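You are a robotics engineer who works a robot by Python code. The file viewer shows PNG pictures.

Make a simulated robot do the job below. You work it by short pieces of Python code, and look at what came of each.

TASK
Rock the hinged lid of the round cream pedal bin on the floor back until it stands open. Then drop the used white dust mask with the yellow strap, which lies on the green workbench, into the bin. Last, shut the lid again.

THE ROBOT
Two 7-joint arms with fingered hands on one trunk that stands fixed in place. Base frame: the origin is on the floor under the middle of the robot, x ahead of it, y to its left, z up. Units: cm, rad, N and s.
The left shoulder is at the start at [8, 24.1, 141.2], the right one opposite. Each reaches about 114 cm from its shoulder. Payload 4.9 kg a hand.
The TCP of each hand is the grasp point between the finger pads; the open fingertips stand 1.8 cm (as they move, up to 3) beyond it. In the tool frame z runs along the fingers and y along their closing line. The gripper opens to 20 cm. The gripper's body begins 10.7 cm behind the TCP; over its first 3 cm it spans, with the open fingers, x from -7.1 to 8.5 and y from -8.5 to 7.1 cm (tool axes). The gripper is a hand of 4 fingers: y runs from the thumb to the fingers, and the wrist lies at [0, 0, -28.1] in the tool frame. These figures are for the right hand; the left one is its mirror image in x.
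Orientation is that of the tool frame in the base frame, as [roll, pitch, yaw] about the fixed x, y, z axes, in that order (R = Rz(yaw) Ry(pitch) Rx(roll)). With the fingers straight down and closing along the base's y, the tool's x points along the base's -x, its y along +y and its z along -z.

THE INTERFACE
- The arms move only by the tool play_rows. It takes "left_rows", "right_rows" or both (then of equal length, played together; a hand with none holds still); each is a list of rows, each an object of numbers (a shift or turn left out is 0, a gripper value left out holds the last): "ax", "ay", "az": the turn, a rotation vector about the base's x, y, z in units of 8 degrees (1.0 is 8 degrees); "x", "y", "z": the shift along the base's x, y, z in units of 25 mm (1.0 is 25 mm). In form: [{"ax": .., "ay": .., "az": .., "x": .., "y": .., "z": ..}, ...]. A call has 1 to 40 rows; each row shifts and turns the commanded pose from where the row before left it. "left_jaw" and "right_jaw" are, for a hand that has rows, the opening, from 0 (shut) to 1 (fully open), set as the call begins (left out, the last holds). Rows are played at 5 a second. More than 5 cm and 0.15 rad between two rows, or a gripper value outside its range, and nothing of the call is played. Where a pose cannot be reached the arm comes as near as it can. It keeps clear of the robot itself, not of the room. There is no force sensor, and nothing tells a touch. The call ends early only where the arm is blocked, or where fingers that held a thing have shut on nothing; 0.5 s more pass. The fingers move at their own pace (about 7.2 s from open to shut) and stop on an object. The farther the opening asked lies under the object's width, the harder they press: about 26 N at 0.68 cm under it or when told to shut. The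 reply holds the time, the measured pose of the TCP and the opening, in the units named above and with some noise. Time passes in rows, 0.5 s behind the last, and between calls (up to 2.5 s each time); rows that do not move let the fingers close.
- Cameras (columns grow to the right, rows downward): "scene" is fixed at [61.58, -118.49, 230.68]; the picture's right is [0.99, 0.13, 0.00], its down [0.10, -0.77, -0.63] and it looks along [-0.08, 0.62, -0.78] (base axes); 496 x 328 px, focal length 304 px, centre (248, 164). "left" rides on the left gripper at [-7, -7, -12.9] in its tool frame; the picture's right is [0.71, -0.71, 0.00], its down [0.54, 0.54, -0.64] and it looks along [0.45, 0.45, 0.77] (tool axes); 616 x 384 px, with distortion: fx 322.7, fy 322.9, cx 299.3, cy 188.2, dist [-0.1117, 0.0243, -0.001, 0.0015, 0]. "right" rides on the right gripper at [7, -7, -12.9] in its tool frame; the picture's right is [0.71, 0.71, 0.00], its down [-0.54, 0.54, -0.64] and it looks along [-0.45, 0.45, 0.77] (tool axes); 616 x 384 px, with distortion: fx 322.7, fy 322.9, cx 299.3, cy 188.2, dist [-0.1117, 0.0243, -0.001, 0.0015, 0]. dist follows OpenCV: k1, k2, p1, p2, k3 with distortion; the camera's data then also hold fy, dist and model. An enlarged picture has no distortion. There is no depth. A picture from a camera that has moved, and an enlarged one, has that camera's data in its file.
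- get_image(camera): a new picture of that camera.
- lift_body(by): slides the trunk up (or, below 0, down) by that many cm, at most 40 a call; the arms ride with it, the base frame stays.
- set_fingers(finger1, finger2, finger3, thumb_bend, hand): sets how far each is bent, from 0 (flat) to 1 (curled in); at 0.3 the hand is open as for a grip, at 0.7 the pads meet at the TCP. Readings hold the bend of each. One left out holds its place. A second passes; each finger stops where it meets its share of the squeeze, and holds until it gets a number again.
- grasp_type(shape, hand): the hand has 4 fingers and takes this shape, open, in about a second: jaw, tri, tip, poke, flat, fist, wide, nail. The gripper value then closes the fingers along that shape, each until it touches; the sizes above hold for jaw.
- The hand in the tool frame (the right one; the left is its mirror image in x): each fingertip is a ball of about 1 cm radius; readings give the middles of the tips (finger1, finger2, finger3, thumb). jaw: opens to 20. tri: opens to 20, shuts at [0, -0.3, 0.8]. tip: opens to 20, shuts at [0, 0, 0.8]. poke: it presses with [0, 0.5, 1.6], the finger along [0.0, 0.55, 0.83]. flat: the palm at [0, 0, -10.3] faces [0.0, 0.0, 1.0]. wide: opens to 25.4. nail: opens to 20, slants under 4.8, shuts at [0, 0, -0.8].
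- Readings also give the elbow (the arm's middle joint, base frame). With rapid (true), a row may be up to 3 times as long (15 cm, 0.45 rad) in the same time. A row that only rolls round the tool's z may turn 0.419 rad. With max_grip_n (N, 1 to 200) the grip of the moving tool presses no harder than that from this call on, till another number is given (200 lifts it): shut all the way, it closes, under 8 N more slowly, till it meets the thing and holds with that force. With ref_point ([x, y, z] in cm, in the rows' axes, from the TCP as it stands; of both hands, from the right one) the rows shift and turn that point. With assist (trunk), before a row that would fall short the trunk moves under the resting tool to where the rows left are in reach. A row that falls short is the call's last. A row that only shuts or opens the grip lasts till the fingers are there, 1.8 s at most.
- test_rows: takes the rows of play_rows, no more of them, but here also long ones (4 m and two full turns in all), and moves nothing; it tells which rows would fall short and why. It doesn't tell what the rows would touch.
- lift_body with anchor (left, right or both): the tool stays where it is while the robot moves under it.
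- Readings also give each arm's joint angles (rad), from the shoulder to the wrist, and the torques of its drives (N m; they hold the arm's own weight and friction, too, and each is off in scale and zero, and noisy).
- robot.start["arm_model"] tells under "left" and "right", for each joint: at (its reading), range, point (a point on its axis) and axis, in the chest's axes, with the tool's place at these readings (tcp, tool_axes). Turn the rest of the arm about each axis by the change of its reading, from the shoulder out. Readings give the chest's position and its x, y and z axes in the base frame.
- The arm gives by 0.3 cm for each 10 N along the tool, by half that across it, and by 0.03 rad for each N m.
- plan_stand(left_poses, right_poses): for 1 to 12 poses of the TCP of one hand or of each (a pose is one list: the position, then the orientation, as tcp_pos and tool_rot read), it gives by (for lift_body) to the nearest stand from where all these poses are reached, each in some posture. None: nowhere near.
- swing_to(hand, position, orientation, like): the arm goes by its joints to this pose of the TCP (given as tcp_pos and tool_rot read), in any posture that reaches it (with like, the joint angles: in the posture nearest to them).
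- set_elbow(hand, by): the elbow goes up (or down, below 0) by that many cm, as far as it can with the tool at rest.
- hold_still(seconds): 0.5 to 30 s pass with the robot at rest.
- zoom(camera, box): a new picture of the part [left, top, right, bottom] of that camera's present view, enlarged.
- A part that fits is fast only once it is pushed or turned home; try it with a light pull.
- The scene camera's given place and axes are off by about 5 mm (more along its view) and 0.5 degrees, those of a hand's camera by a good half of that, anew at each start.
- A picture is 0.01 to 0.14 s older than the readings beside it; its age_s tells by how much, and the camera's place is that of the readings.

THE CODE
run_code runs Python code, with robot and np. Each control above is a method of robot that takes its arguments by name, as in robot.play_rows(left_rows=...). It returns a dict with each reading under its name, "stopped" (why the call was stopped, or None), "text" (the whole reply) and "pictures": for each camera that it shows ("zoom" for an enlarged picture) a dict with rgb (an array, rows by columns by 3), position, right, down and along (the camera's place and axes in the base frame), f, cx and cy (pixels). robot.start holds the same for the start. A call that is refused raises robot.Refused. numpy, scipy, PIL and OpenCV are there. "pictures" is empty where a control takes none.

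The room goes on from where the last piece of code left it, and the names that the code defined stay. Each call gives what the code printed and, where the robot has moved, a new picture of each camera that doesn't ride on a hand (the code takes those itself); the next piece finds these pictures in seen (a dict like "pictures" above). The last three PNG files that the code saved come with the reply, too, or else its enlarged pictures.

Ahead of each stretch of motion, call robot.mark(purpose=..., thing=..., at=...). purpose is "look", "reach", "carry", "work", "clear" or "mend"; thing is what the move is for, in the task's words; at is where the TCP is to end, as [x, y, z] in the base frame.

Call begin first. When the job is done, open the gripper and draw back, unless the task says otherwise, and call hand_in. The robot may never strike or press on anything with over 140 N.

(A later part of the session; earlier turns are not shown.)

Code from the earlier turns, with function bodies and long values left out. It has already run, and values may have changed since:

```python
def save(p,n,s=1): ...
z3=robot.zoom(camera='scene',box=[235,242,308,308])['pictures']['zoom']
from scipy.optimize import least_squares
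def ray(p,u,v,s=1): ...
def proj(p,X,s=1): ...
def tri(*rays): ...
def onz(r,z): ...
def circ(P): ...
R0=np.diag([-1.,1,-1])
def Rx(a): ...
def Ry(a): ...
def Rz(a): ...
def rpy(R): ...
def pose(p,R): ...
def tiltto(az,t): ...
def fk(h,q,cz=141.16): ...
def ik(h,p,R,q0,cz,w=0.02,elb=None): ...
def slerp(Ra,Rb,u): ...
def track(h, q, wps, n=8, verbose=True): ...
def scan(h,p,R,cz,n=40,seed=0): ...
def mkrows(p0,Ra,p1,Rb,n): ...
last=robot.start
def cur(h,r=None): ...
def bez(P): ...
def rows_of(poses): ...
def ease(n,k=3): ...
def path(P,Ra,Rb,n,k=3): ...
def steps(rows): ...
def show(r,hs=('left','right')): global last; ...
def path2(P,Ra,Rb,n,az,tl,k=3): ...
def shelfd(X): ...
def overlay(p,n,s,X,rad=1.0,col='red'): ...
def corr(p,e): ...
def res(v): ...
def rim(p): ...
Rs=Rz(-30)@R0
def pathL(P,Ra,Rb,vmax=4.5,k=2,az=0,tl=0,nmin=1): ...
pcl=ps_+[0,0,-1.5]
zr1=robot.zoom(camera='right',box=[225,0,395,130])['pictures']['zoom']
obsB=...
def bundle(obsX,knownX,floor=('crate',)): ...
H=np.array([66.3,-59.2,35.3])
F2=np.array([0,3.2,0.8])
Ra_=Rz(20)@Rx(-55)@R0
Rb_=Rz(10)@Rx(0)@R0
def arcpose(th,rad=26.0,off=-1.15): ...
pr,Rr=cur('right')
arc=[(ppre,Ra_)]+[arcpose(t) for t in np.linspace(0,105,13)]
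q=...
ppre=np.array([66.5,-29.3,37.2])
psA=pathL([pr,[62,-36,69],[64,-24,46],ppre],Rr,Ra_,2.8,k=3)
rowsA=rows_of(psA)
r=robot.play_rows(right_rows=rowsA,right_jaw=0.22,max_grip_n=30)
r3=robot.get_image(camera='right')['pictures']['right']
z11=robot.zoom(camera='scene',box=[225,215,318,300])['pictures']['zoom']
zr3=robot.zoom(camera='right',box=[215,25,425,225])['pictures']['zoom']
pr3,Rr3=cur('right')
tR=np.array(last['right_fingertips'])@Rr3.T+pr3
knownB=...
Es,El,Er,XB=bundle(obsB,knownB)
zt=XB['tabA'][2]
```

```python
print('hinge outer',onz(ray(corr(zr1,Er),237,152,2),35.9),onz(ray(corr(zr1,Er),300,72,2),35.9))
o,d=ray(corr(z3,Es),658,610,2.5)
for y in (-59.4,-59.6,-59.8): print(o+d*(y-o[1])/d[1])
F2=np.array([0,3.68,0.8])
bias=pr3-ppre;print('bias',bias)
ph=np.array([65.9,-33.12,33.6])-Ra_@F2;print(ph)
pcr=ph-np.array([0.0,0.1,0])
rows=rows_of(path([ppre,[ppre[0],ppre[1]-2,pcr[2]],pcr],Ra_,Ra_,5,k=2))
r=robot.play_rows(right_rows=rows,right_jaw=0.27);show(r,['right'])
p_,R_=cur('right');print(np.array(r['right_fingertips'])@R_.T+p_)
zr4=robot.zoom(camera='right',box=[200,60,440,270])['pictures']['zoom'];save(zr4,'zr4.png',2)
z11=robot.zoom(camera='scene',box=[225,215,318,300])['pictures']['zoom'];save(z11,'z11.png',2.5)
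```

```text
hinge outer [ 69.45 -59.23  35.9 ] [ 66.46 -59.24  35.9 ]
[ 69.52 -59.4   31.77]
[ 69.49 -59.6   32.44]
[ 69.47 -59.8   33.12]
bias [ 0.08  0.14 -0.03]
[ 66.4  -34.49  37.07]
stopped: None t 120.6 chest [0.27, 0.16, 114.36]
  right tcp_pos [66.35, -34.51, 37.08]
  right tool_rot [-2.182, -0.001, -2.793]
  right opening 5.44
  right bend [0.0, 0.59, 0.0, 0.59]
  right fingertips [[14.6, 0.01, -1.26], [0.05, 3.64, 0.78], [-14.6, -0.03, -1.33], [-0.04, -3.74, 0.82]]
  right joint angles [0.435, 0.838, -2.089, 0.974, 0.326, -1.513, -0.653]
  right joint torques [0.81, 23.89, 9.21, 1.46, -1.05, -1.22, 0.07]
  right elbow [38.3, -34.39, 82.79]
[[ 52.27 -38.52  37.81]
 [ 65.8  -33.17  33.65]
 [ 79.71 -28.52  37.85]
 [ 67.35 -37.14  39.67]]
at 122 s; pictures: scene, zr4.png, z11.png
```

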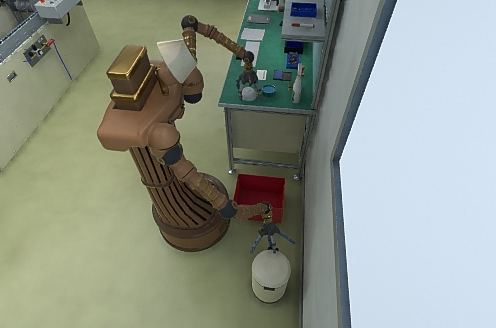

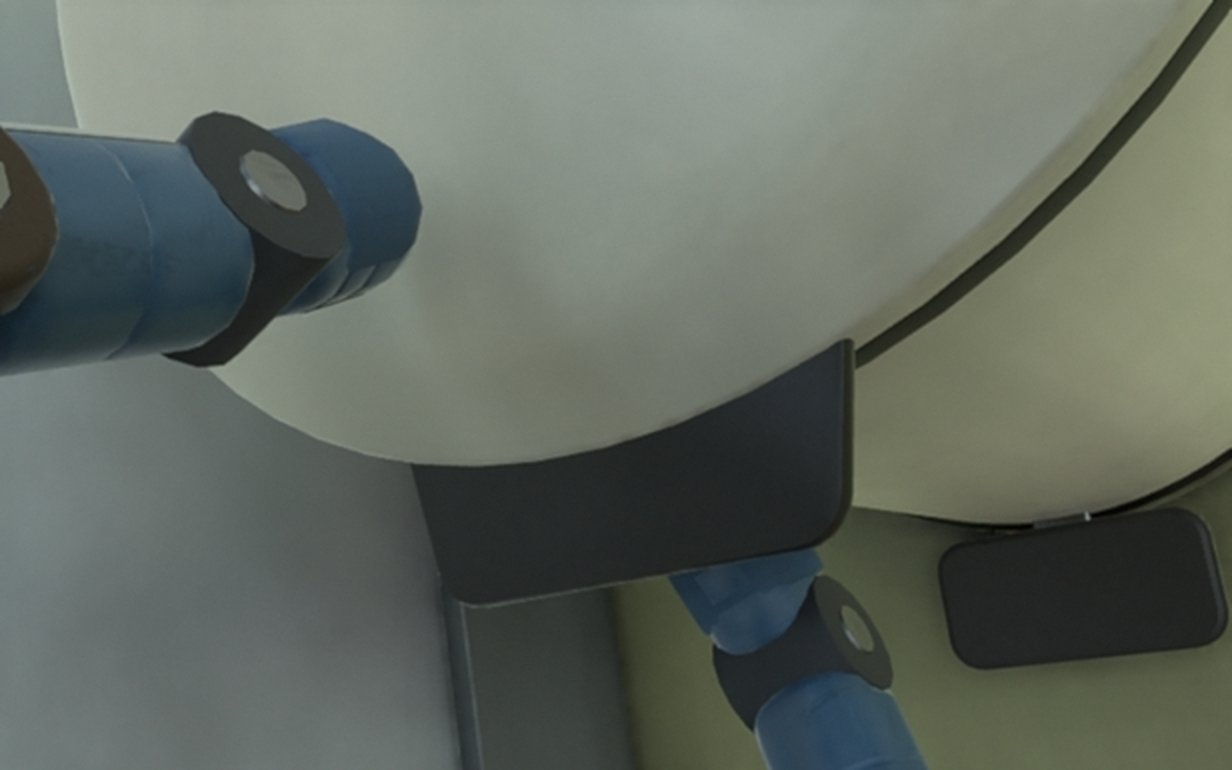

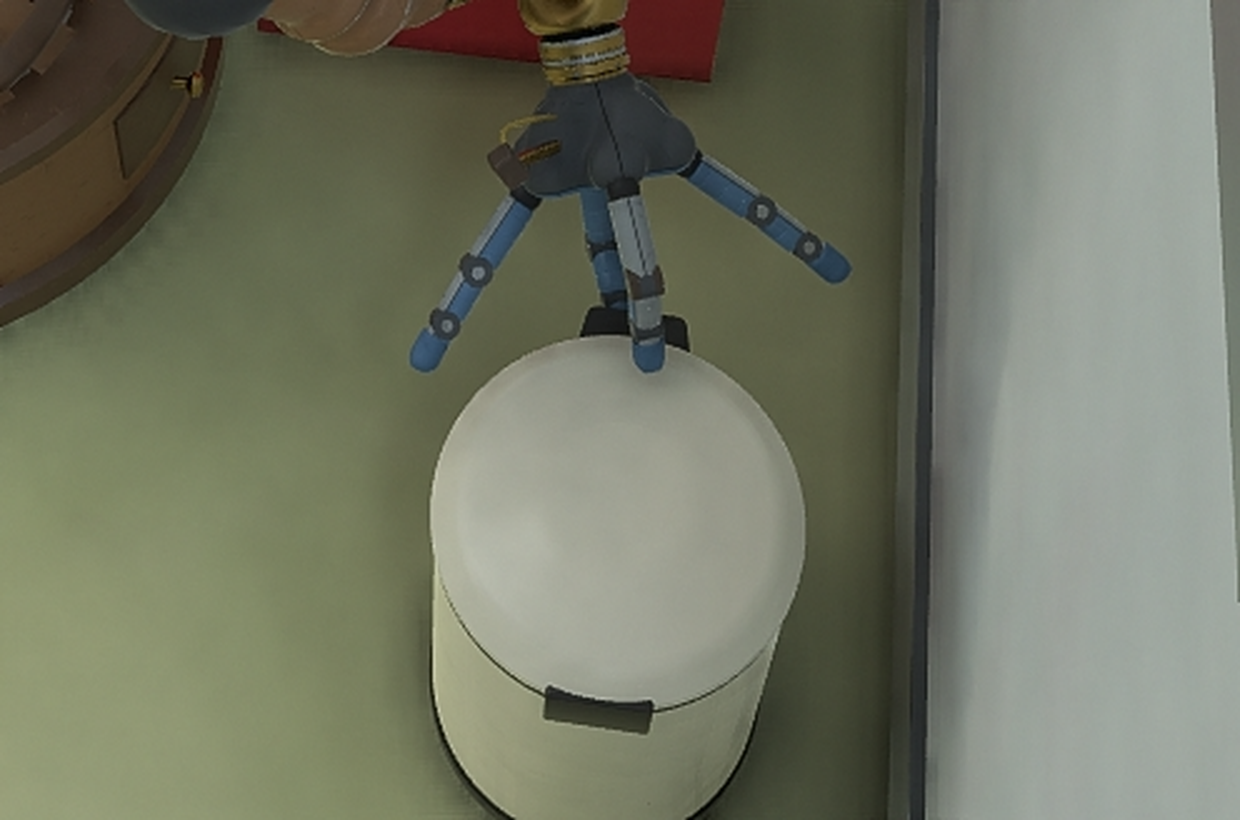

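```python
H=np.array([65.9,-59.1,34.8])
def arcpose(th,rad=25.92,off=-0.65):
    R=slerp(Ra_,Rb_,np.clip(th/95,0,1.2))
    f=H+Rx(th)@np.array([0,rad,off])
    return f-R@F2,R
robot.mark(purpose='work',thing='hinged lid of the pedal bin',at=[float(v) for v in arcpose(98)[0]])
ps=[(pcr,Ra_)]+[arcpose(-1.2+61.2*u) for u in ease(17,4)[1:]]
r=robot.play_rows(right_rows=rows_of(ps));show(r,['right']);cmdR=ps[-1]
p_,R_=cur('right');print(cmdR[0],np.array(r['right_fingertips'])@R_.T+p_)
r5=robot.get_image(camera='right')['pictures']['right'];save(r5,'r5.png',2)
z12=robot.zoom(camera='scene',box=[225,235,318,320])['pictures']['zoom'];save(z12,'z12.png',2.5)
```

```text
stopped: None t 126.6 chest [0.28, 0.15, 114.46]
  right tcp_pos [66.57, -48.65, 59.06]
  right tool_rot [-2.79, 0.02, -2.899]
  right opening 5.49
  right bend [0.0, 0.6, 0.0, 0.59]
  right fingertips [[14.6, 0.01, -1.26], [0.05, 3.64, 0.78], [-14.6, -0.03, -1.33], [-0.04, -3.74, 0.82]]
  right joint angles [1.119, 1.232, -1.894, 1.655, 0.855, -1.426, -1.094]
  right joint torques [0.86, 26.12, 18.73, 3.16, -0.87, -0.6, 0.1]
  right elbow [29.7, -59.97, 98.38]
[ 66.61 -48.67  58.95] [[ 52.27 -51.73  59.95]
 [ 65.8  -45.6   57.07]
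 [ 80.61 -44.73  60.61]
 [ 67.51 -52.33  59.58]]
at 128 s; pictures: scene, r5.png, z12.png
```

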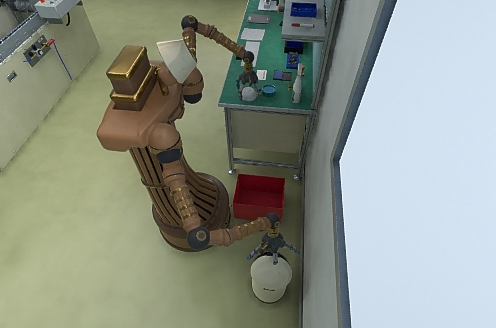

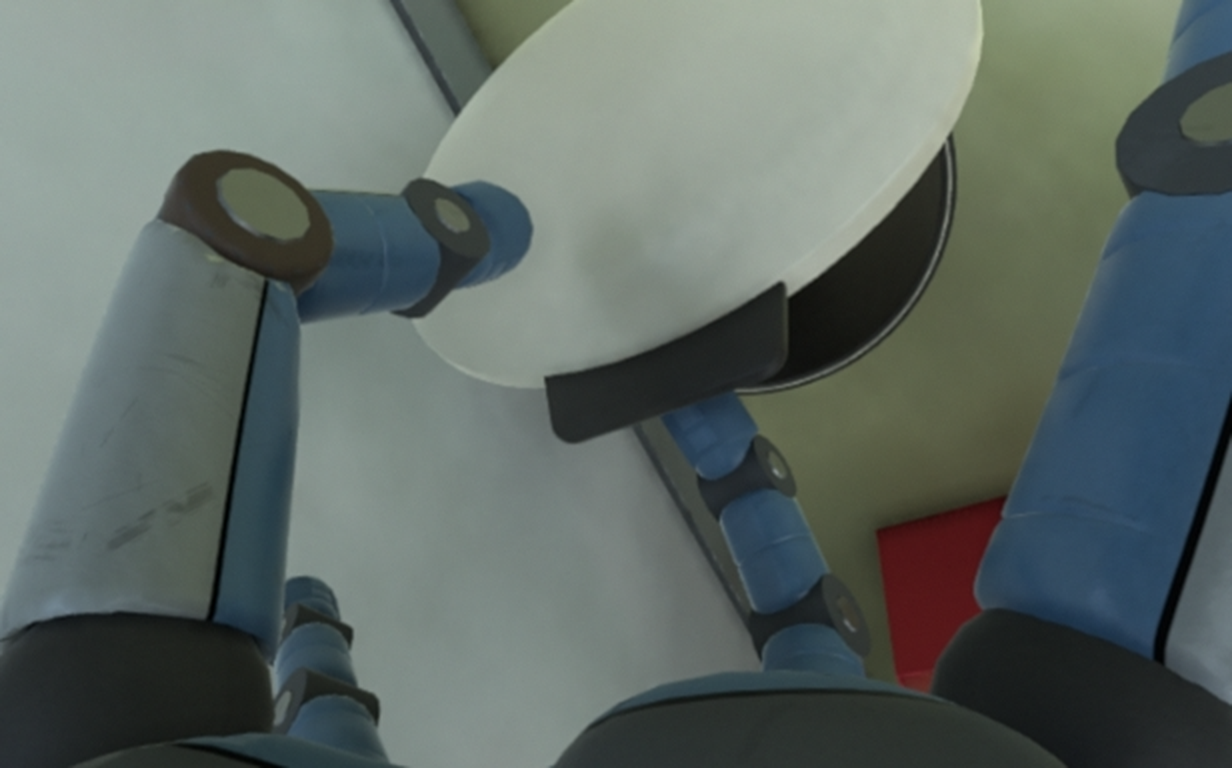

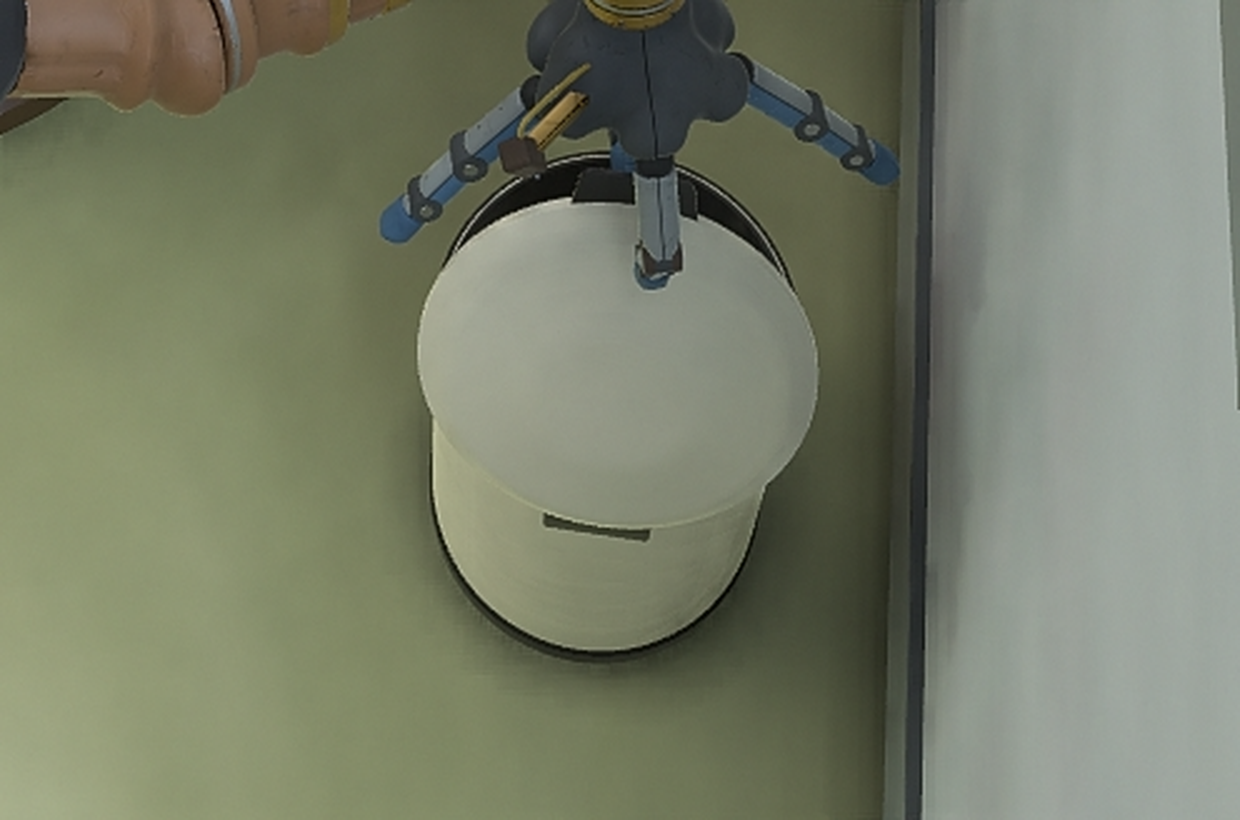

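```python
def onx(r,x):
    o,d=r;return o+d*(x-o[0])/d[0]
def pol(X): v=X-H;return round(float(np.hypot(v[1],v[2])),2),round(float(np.degrees(np.arctan2(v[2],v[1]))),1)
print('closed',pol(XB['rootA']),pol(XB['tabA']))
for X in (tri(ray(corr(r5,Er),781,282,2),ray(corr(z12,Es),572,203,2.5)),tri(ray(corr(r5,Er),544,377,2),ray(corr(z12,Es),696,219,2.5))): print(X,pol(X[0]))
for X in (onx(ray(corr(r5,Er),781,282,2),62.58),onx(ray(corr(r5,Er),544,377,2),70.15),onx(ray(corr(r5,Er),553,448,2),69.75)): print(X,pol(X))
```

```text
closed (24.4, 1.6) (26.88, 1.2)
(array([ 62.33, -47.35,  56.09]), [0.01, 0.01]) (24.32, 61.1)
(array([ 69.91, -47.58,  56.47]), [0.04, 0.04]) (24.54, 62.0)
[ 62.58 -46.84  54.25] (22.99, 57.8)
[ 70.15 -47.5   56.03] (24.2, 61.3)
[ 69.75 -46.07  58.35] (26.91, 61.0)
at 128 s; pictures: none, as the robot has not moved
```

```python
ps=[cmdR]+[arcpose(60+33*u,25.92+0.1*u) for u in ease(11,3)[1:]]
r=robot.play_rows(right_rows=rows_of(ps));show(r,['right']);cmdR=ps[-1]
p_,R_=cur('right');tR=np.array(r['right_fingertips'])@R_.T+p_;print(cmdR[0],tR,pol(tR[1]),pol(tR[3]))
r6=robot.get_image(camera='right')['pictures']['right'];save(r6,'r6.png',2)
z13=robot.zoom(camera='scene',box=[225,235,318,320])['pictures']['zoom'];save(z13,'z13.png',2.5)
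```

```text
stopped: None t 133.9 chest [0.28, -0.04, 114.28]
  right tcp_pos [66.54, -63.44, 61.86]
  right tool_rot [-3.122, 0.001, -2.959]
  right opening 5.39
  right bend [0.0, 0.59, 0.0, 0.59]
  right fingertips [[14.6, 0.01, -1.26], [-0.02, 3.74, 0.79], [-14.6, -0.03, -1.33], [-0.04, -3.74, 0.82]]
  right joint angles [1.232, 1.255, -1.705, 1.274, 1.281, -1.351, -1.653]
  right joint torques [1.44, 30.75, 18.37, 2.72, -0.23, -0.26, 0.14]
  right elbow [25.79, -62.75, 100.14]
[ 66.55 -63.42  61.69] [[ 52.18 -66.06  63.1 ]
 [ 65.88 -59.77  61.  ]
 [ 80.9  -60.79  63.2 ]
 [ 67.26 -67.13  61.11]] (26.21, 91.5) (27.51, 107.0)
at 136 s; pictures: scene, r6.png, z13.png
```

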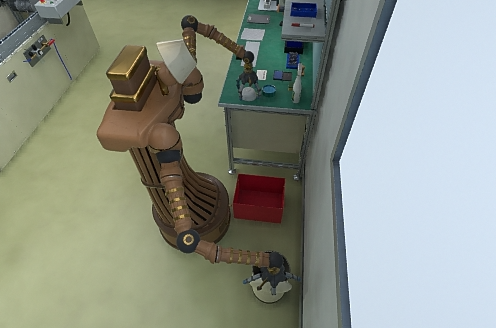

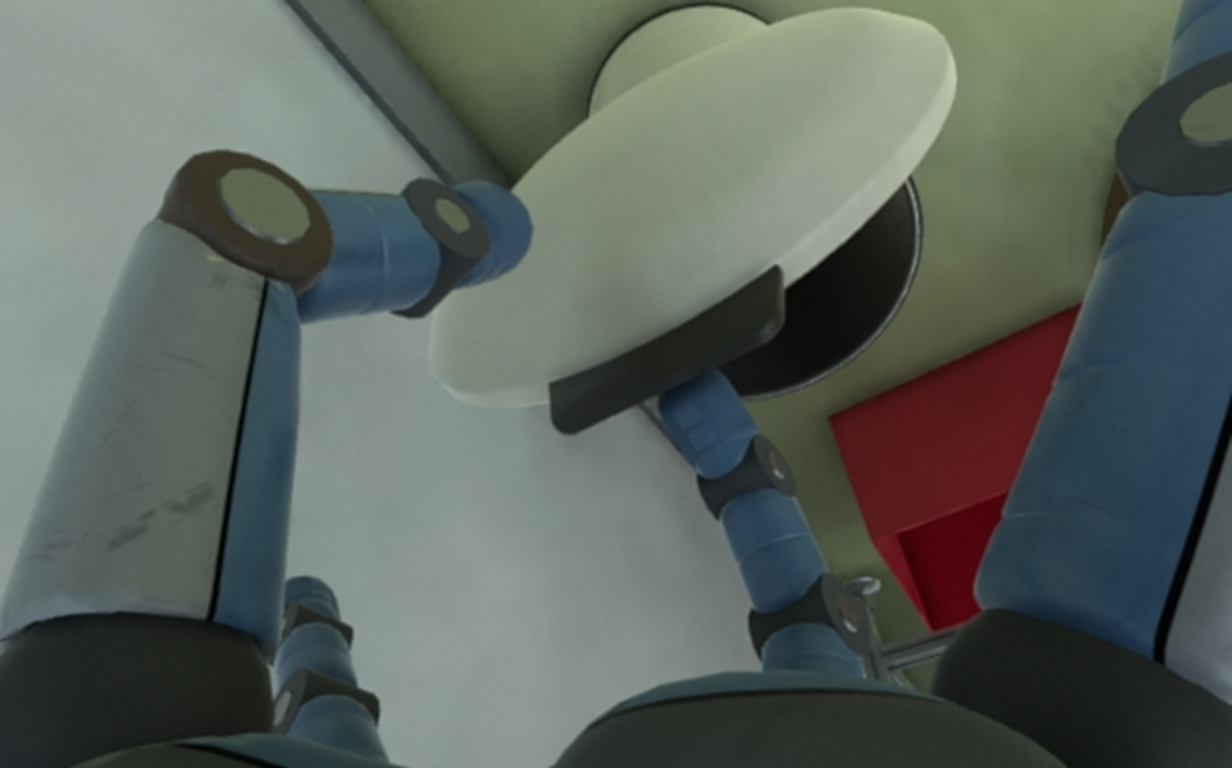

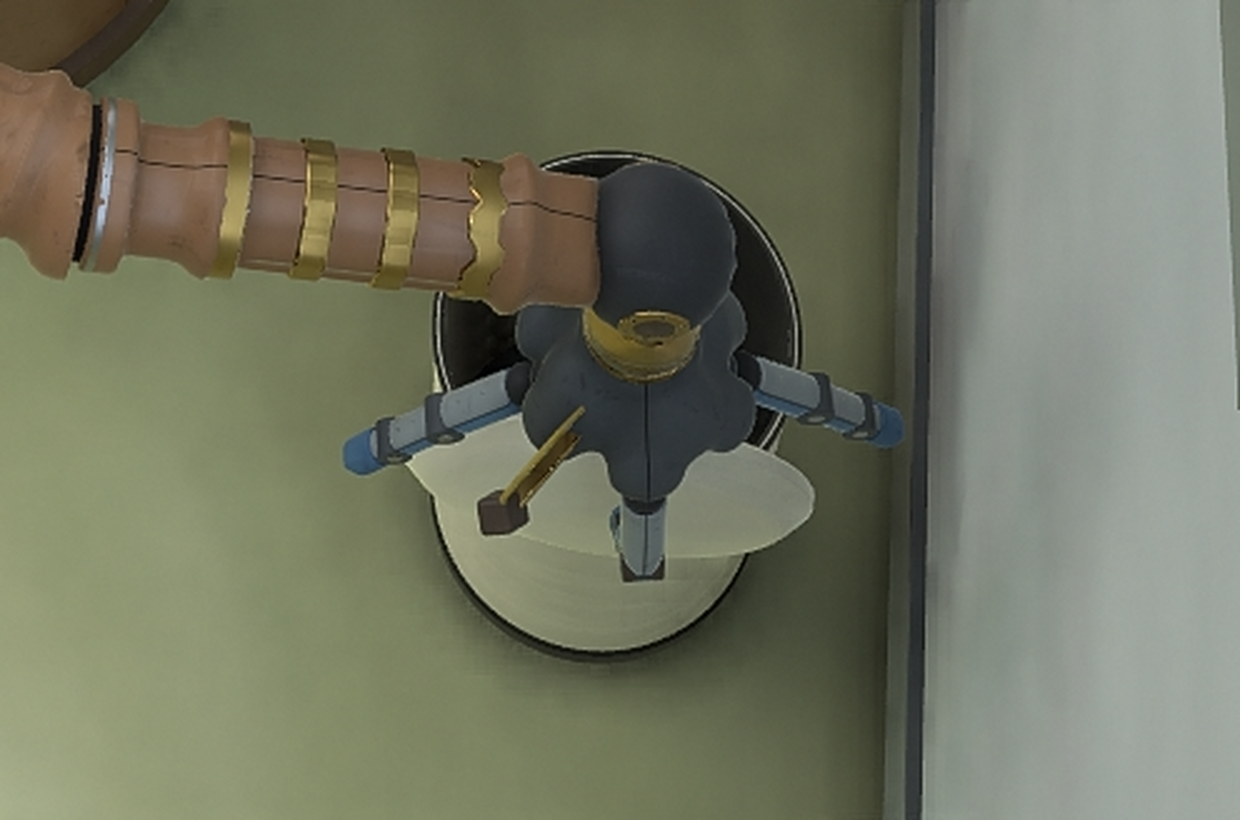

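```python
r7=robot.get_image(camera='right')['pictures']['right'];save(r7,'r7.png',2)
zr7=robot.zoom(camera='right',box=[250,110,430,250])['pictures']['zoom'];save(zr7,'zr7.png',2)
def lidang(p,uvA,uvB,s):
    A=np.array([62.58,-34.72,35.47]);B=np.array([70.1,-34.78,35.47])
    def f(v):
        X=np.array([H+Rx(v[0])@(A-H),H+Rx(v[0])@(B-H)])+[v[1],0,0]
        return np.r_[(proj(corr(p,Er),X,s)-[uvA,uvB]).ravel(),v[1]*5]
    q=least_squares(f,[80,0]);return q.x,q.fun
print(lidang(r5,(781,282),(544,377),2),lidang(r6,(776,265),(549,384),2))
```

```text
(array([59.94, -0.19]), array([-3.95, -0.93,  4.5 , -0.54, -0.94])) (array([94.19, -0.24]), array([-4.3 ,  0.63,  4.9 , -1.78, -1.22]))
at 139 s; pictures: r7.png, zr7.png
```

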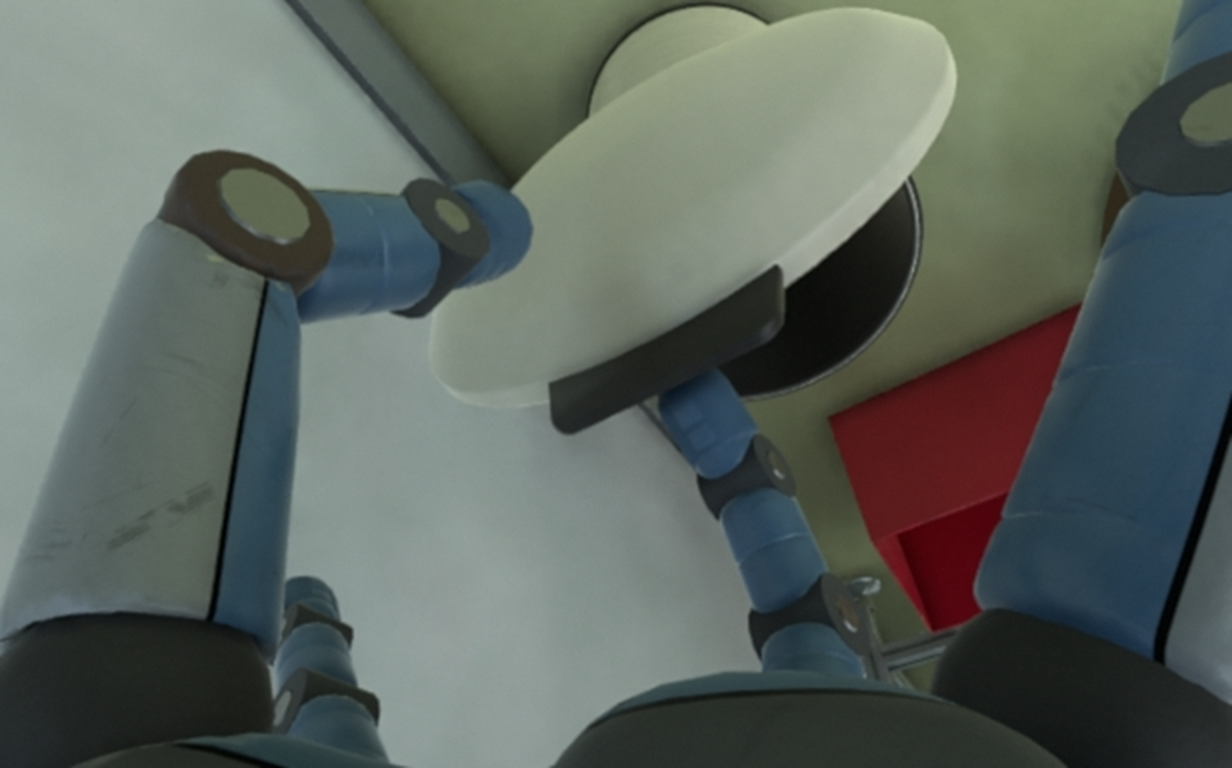

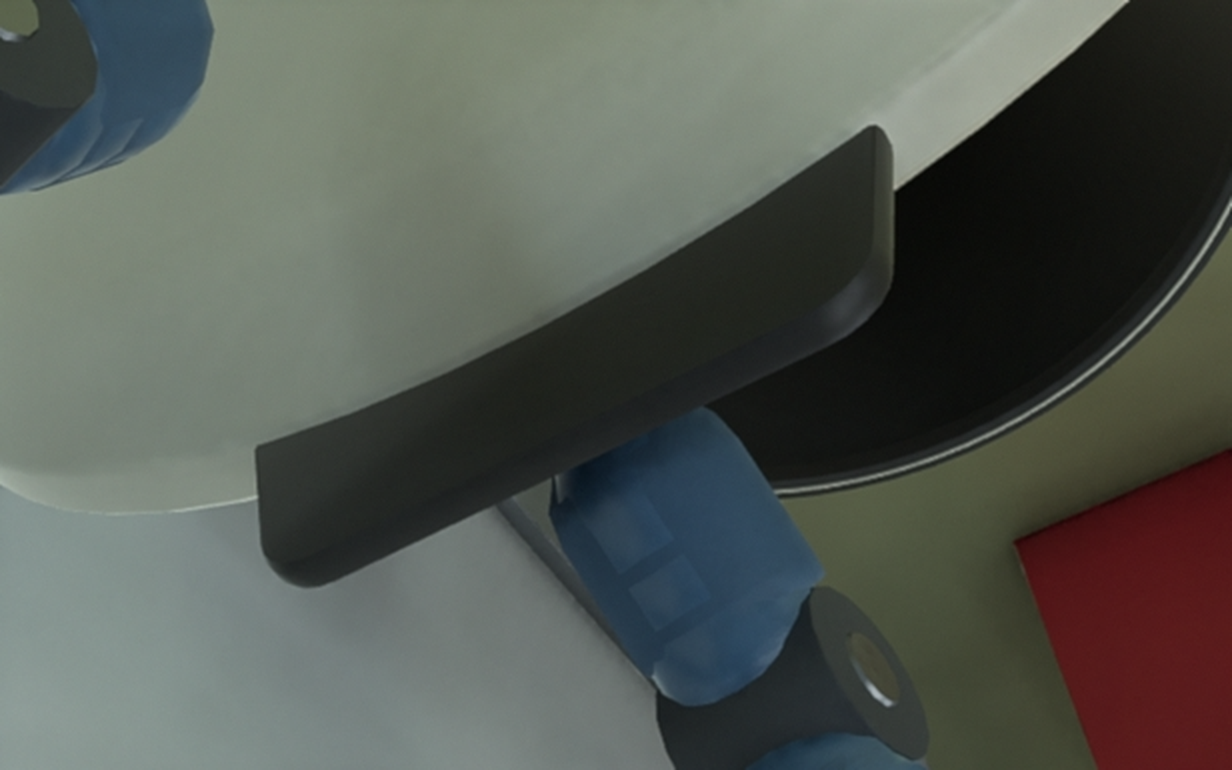

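```python
def arcp(th,tilt,rad=26.0,off=-0.65,yaw=10):
    R=Rz(yaw)@Rx(tilt)@R0
    return H+Rx(th)@np.array([0,rad,off])-R@F2,R
ps=[cmdR]+[arcp(93+4.5*u,-1+15*u) for u in ease(5,1)[1:]]
r=robot.play_rows(right_rows=rows_of(ps));show(r,['right']);cmdR=ps[-1]
p_,R_=cur('right');tR=np.array(r['right_fingertips'])@R_.T+p_;print(cmdR[0],tR,pol(tR[1]),pol(tR[3]))
r8=robot.get_image(camera='right')['pictures']['right'];save(r8,'r8.png',2)
z14=robot.zoom(camera='scene',box=[225,235,318,320])['pictures']['zoom'];save(z14,'z14.png',2.5)
```

```text
stopped: None t 143.9 chest [0.35, -0.06, 114.3]
  right tcp_pos [66.59, -65.4, 60.68]
  right tool_rot [2.89, 0.003, -2.965]
  right opening 5.54
  right bend [0.0, 0.58, 0.0, 0.59]
  right fingertips [[14.6, 0.01, -1.26], [-0.1, 4.06, 0.85], [-14.6, -0.03, -1.33], [-0.04, -3.74, 0.82]]
  right joint angles [1.14, 1.218, -1.6, 0.906, 1.543, -1.428, -1.991]
  right joint torques [5.7, 33.45, 14.76, -0.29, -1.12, -0.22, 0.11]
  right elbow [29.21, -60.58, 98.8]
[ 66.55 -65.56  60.55] [[ 52.27 -68.26  61.86]
 [ 65.96 -61.3   60.87]
 [ 81.02 -63.19  62.  ]
 [ 67.23 -68.76  58.95]] (26.16, 94.8) (26.01, 111.8)
at 146 s; pictures: scene, r8.png, z14.png
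```

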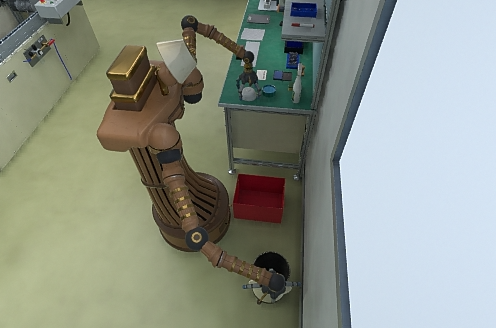

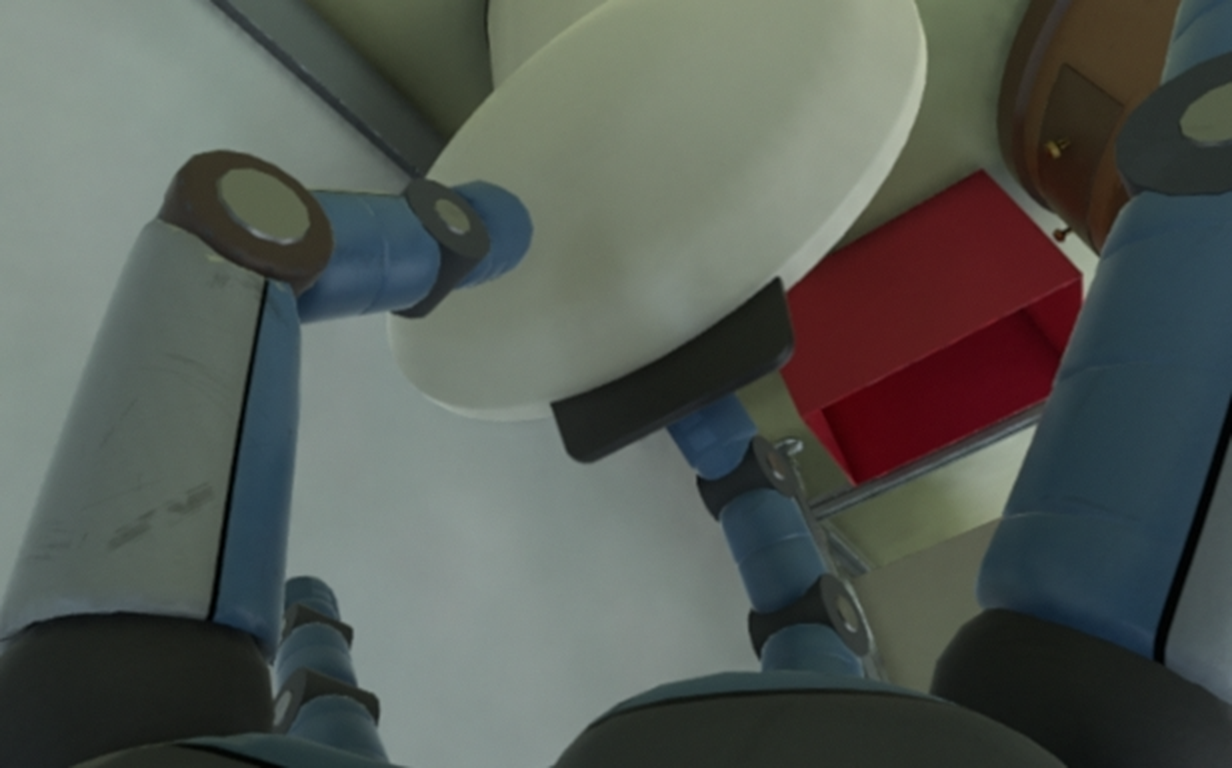

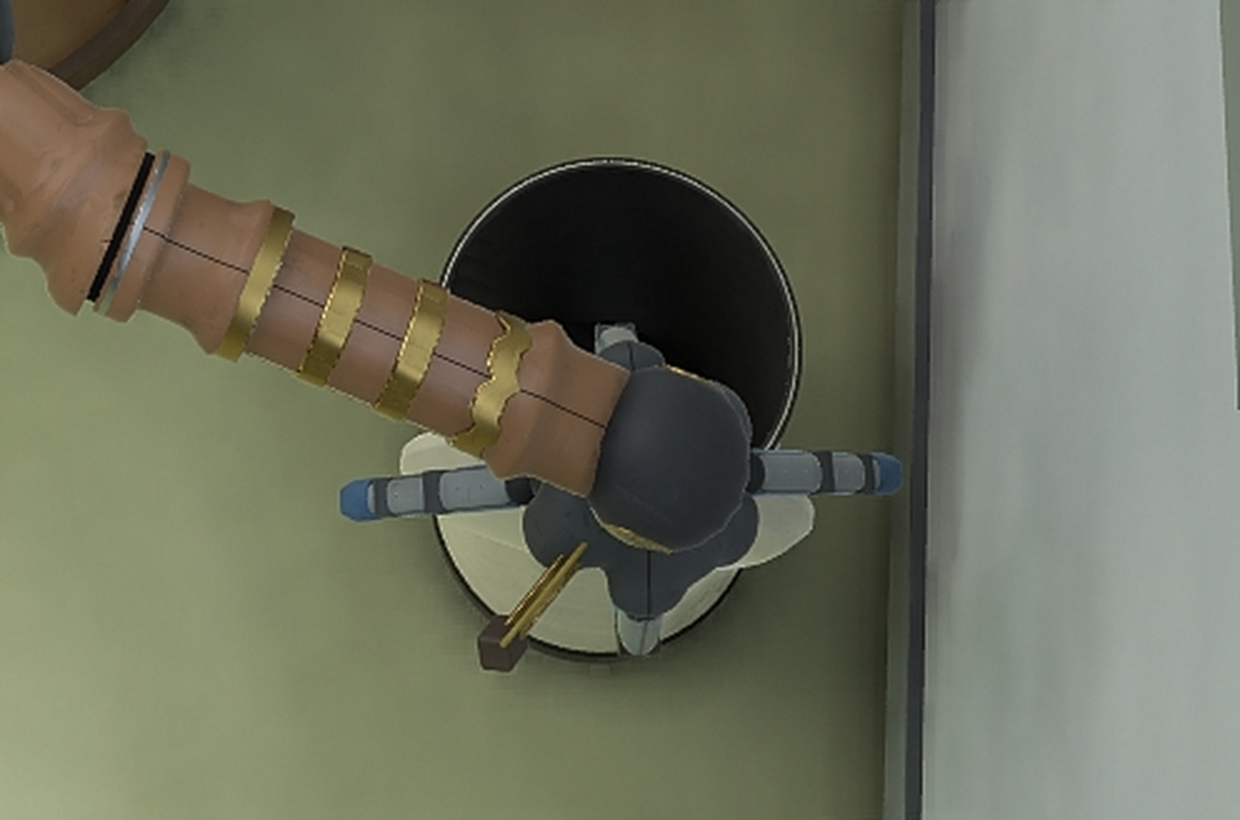

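```python
tgt=arcp(88.5,8)
robot.mark(purpose='clear',thing='hinged lid of the pedal bin',at=[float(v) for v in tgt[0]])
ps=[cmdR]+[arcp(97.5-9*u,14-6*u) for u in ease(5,2)[1:]]
r=robot.play_rows(right_rows=rows_of(ps));show(r);cmdR=ps[-1]
p_,R_=cur('right');tR=np.array(r['right_fingertips'])@R_.T+p_;print(cmdR[0],tR,pol(tR[1]),pol(tR[3]))
r9=robot.get_image(camera='right')['pictures']['right'];save(r9,'r9.png',2)
z15=robot.zoom(camera='scene',box=[225,235,318,320])['pictures']['zoom'];save(z15,'z15.png',2.5)
l7=robot.get_image(camera='left')['pictures']['left'];save(l7,'l7.png',2)
```

```text
stopped: None t 147.5 chest [0.3, 0.05, 114.24]
  left tcp_pos [37.86, 60.67, 90.01]
  left tool_rot [3.141, -0.001, 2.619]
  left opening 15.46
  left bend [0.38, 0.38, 0.38, 0.4]
  left fingertips [[-8.94, -0.02, 0.77], [-0.01, 8.92, 0.75], [9.0, 0.01, 0.81], [0.02, -8.85, 0.86]]
  left joint angles [1.866, 2.128, -1.836, 2.185, 1.923, -1.061, 1.199]
  left joint torques [0.79, 24.4, 12.94, -3.78, 0.12, -0.18, -0.14]
  left elbow [0.52, 62.03, 137.04]
  right tcp_pos [66.54, -61.4, 61.21]
  right tool_rot [2.998, 0.0, -2.967]
  right opening 5.41
  right bend [0.0, 0.59, 0.0, 0.59]
  right fingertips [[14.6, 0.01, -1.26], [0.06, 3.77, 0.74], [-14.6, -0.03, -1.33], [0.01, -3.56, 0.77]]
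  right joint angles [1.204, 1.223, -1.653, 1.169, 1.421, -1.388, -1.765]
  right joint torques [1.17, 30.36, 17.91, 3.21, 0.1, -0.46, 0.07]
  right elbow [26.88, -61.74, 98.99]
[ 66.55 -61.47  61.05] [[ 52.19 -64.1   62.46]
 [ 65.81 -57.63  61.02]
 [ 80.96 -59.08  62.52]
 [ 67.12 -64.76  59.94]] (26.26, 86.8) (25.77, 102.7)
at 150 s; pictures: scene, r9.png, z15.png, l7.png
```

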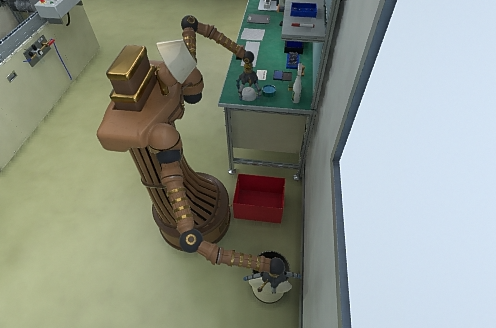

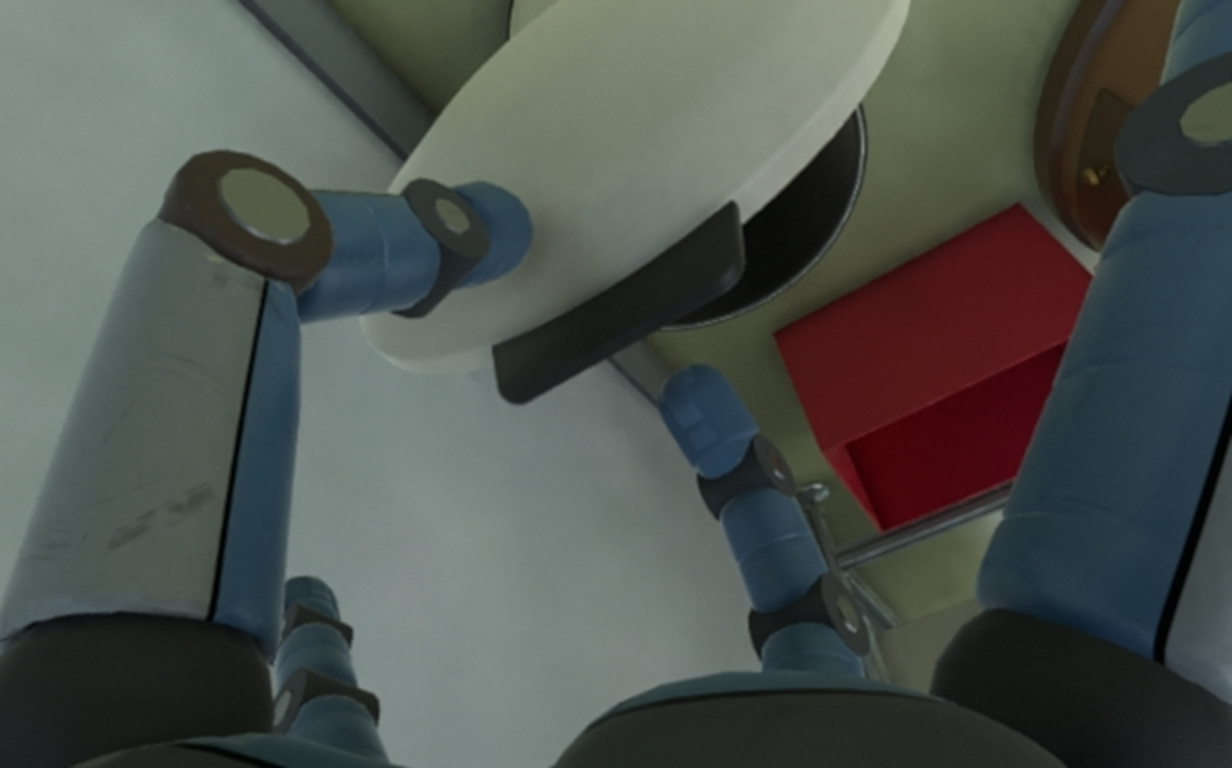

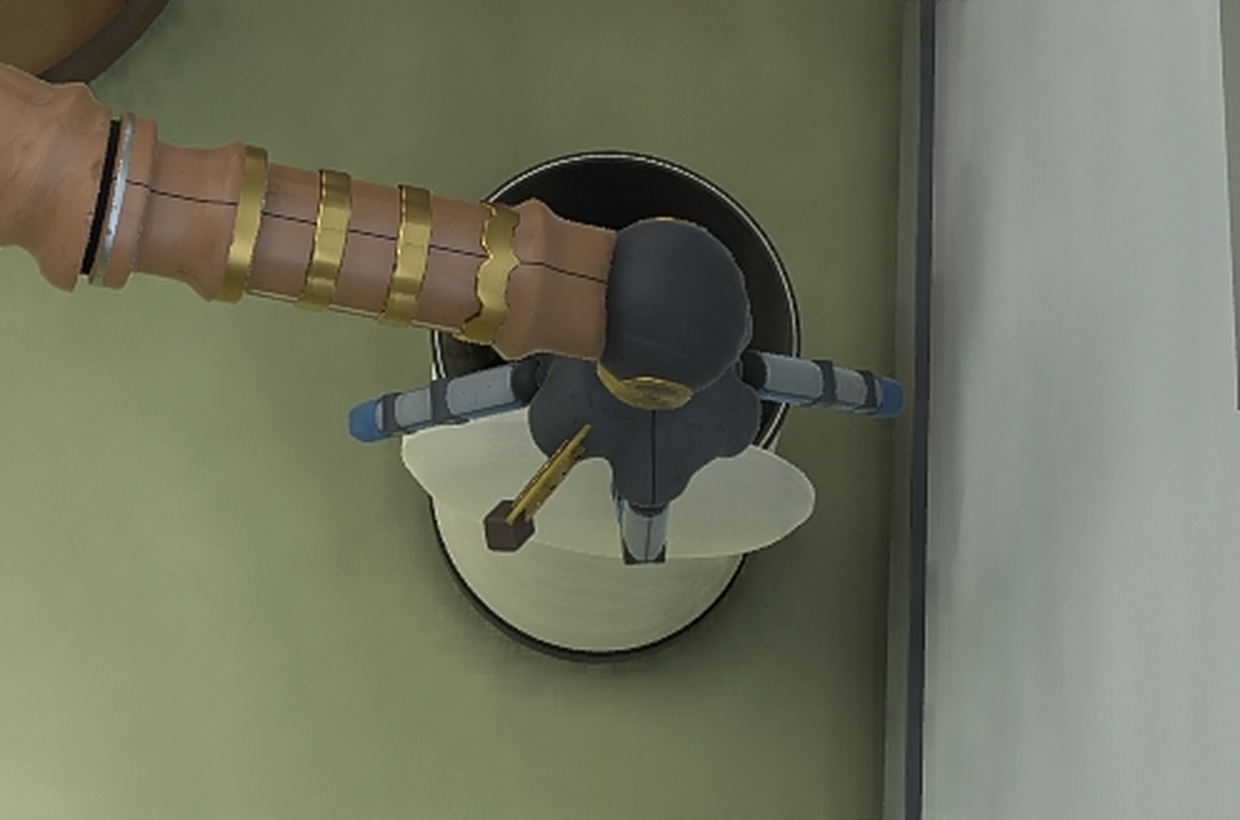

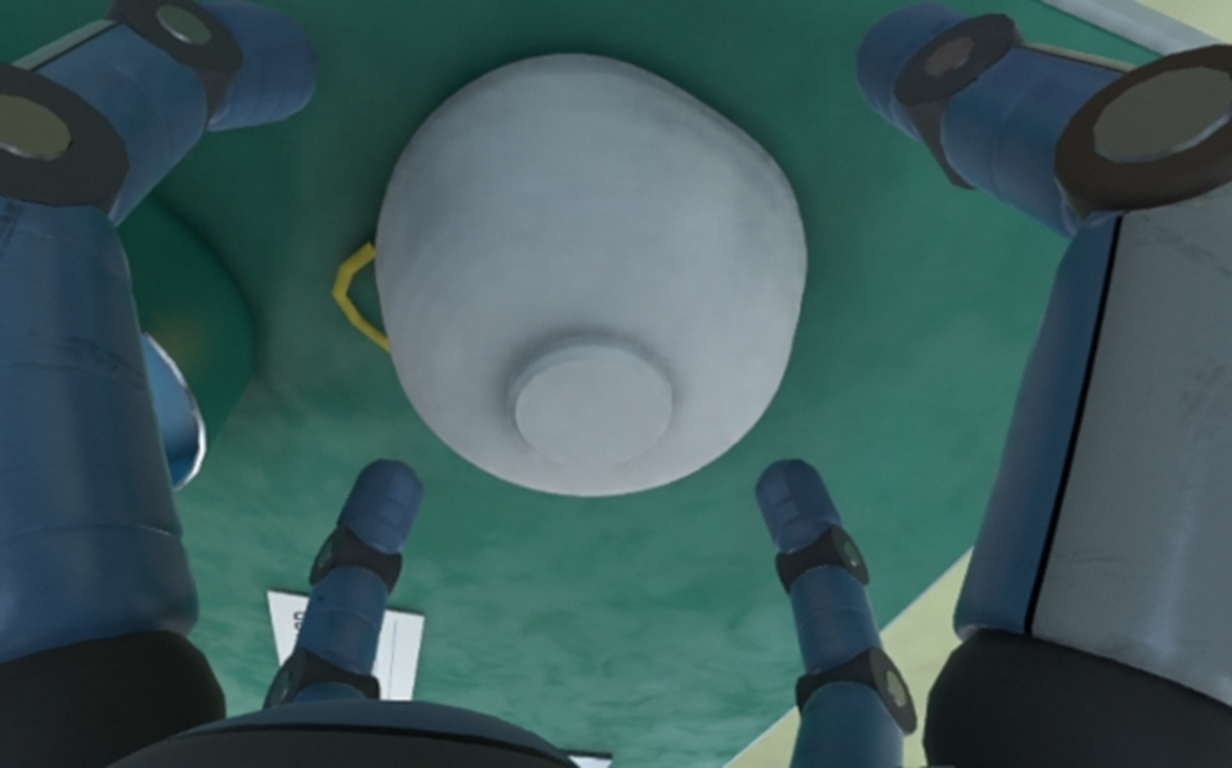

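```python
print('lid',lidang(r9,(733,201),(492,346),2))
v=onz(ray(corr(l7,El),593,412,2),92.2);print('valve',v)
P=np.array([onz(ray(corr(l7,El),*q,2),86.2) for q in [(380,220),(410,135),(480,78),(580,53),(680,90),(770,160),(805,240)]]);print(circ(P))
rimpts=[(432,310),(445,260),(485,202),(545,163),(620,152),(700,178),(765,235),(798,310)]
print('bin rim',circ(np.array([onz(ray(corr(z15,Es),*q,2.5),34.6) for q in rimpts])))
pg2=np.array([38.1,60.3,88.15])
rowsG=rows_of(path([pcl,pg2],Rs,Rs,3,k=1))
Rd=tiltto(-50,35)@Rz(-60)@R0;W1=np.array([64.8,-43.8,56])
def carry():
    b=bez([pg2+[0.5,-0.7,2.3],[47,47,98],[60,25,100],[63,-30,72],W1])
    us=np.linspace(0,1,301);X=np.array([b(u) for u in us]);L=np.r_[0,np.cumsum(np.linalg.norm(np.diff(X,axis=0),axis=1))]
    ps=[(pg2,Rs),(pg2+[0,0,0.6],Rs),(pg2+[0.1,-0.1,1.5],Rs)]
    for s in ease(32,4):
        u=np.clip((s-0.12)/0.88,0,1);u=u*u*(3-2*u)
        ps.append((b(np.interp(s*L[-1],L,us)),slerp(Rs,Rd,u)))
    return ps
psK=carry();rowsK=rows_of(psK);print(len(rowsK),steps(rowsK));print(np.array([q[0] for q in psK]))
print(robot.test_rows(left_rows=rowsG+rowsK)['text'])
q=np.array(last['right_joint angles'])
for cz in (110,105,100,98.5):
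    q,e,el=ik('right',cmdR[0],cmdR[1],q,cz);print(cz,q,e,el)
```

```text
lid (array([94.41, -0.26]), array([-4.67,  0.77,  5.16, -2.41, -1.29]))
valve [37.77 60.77 92.2 ]
(array([37.87, 61.17]), np.float64(6.22), np.float64(0.15))
bin rim (array([ 66.11, -46.92]), np.float64(12.34), np.float64(0.05))
35 (np.float64(4.22), np.float64(0.049))
[[ 38.1   60.3   88.15]
 [ 38.1   60.3   88.75]
 [ 38.2   60.2   89.65]
 [ 38.6   59.6   90.45]
 [ 39.02  58.97  90.82]
 [ 39.86  57.68  91.51]
 [ 41.13  55.67  92.41]
 [ 42.77  52.88  93.36]
 [ 44.73  49.23  94.16]
 [ 46.56  45.45  94.57]
 [ 48.24  41.58  94.64]
 [ 49.77  37.65  94.41]
 [ 51.18  33.7   93.94]
 [ 52.46  29.74  93.25]
 [ 53.63  25.77  92.39]
 [ 54.71  21.82  91.37]
 [ 55.7   17.88  90.21]
 [ 56.61  13.96  88.93]
 [ 57.45  10.06  87.55]
 [ 58.22   6.19  86.07]
 [ 58.94   2.34  84.49]
 [ 59.6   -1.49  82.83]
 [ 60.21  -5.29  81.09]
 [ 60.78  -9.06  79.28]
 [ 61.31 -12.79  77.38]
 [ 61.8  -16.5   75.41]
 [ 62.26 -20.16  73.37]
 [ 62.68 -23.78  71.24]
 [ 63.08 -27.36  69.02]
 [ 63.45 -30.87  66.71]
 [ 63.8  -34.31  64.29]
 [ 64.13 -37.65  61.74]
 [ 64.39 -40.23  59.57]
 [ 64.59 -42.07  57.84]
 [ 64.73 -43.24  56.63]
 [ 64.8  -43.8   56.  ]]
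every row is in reach
left fingertips at the last pose, as now bent (base frame): [[68.4, -50.5, 60.4], [72.5, -39.4, 56.2], [61.5, -37.5, 50.3], [57.4, -48.7, 54.5]]
110 [ 1.22  1.27 -1.63  1.22  1.44 -1.43 -1.73] 0.00017483447357199711 [ 26.52 -62.72  96.41]
105 [ 1.24  1.32 -1.6   1.28  1.48 -1.49 -1.7 ] 0.00017349608041203704 [ 26.08 -63.7   93.85]
100 [ 1.25  1.38 -1.56  1.32  1.52 -1.54 -1.67] 0.00012897253349931662 [ 25.83 -64.43  91.35]
98.5 [ 1.25  1.39 -1.55  1.33  1.53 -1.56 -1.67] 3.375638290006154e-05 [ 25.79 -64.61  90.61]
at 153 s; pictures: scene
```

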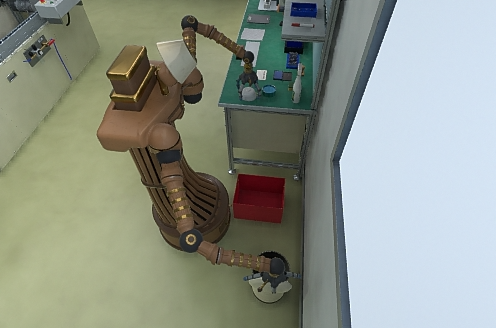

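```python
pg2=np.array([38.0,60.6,88.2])
rowsG=rows_of(path([pcl,pg2],Rs,Rs,3,k=1))
psK=carry();rowsK=rows_of(psK)
t=robot.test_rows(left_rows=rowsG+rowsK)['text'];print(steps(rowsK),t)
if t.startswith('every row'):
    robot.mark(purpose='reach',thing='used white dust mask',at=[38,60.6,88.2])
    r=robot.play_rows(left_rows=rowsG+[{'x':0}]*9,left_jaw=0.4,max_grip_n=10);show(r,['left'])
    l8=robot.get_image(camera='left')['pictures']['left'];save(l8,'l8.png',2)
    z9=robot.zoom(camera='scene',box=[220,65,290,115])['pictures']['zoom'];save(z9,'z9.png',2.5)
```

```text
(np.float64(4.23), np.float64(0.049)) every row is in reach
left fingertips at the last pose, as now bent (base frame): [[68.4, -50.5, 60.4], [72.5, -39.4, 56.2], [61.5, -37.5, 50.3], [57.5, -48.7, 54.5]]
stopped: None t 159.6 chest [0.29, 0.09, 114.4]
  left tcp_pos [37.86, 60.65, 88.21]
  left tool_rot [3.141, -0.001, 2.619]
  left opening 9.8
  left bend [0.51, 0.5, 0.5, 0.5]
  left fingertips [[-5.88, 0.01, 0.8], [-0.04, 5.94, 0.82], [5.88, 0.02, 0.77], [-0.05, -5.69, 0.71]]
  left joint angles [1.864, 2.053, -1.836, 2.187, 1.848, -1.094, 1.239]
  left joint torques [1.2, 24.46, 13.3, -3.2, 0.08, -0.19, -0.17]
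  left elbow [-0.06, 63.79, 133.97]
at 161 s; pictures: scene, l8.png, z9.png
```

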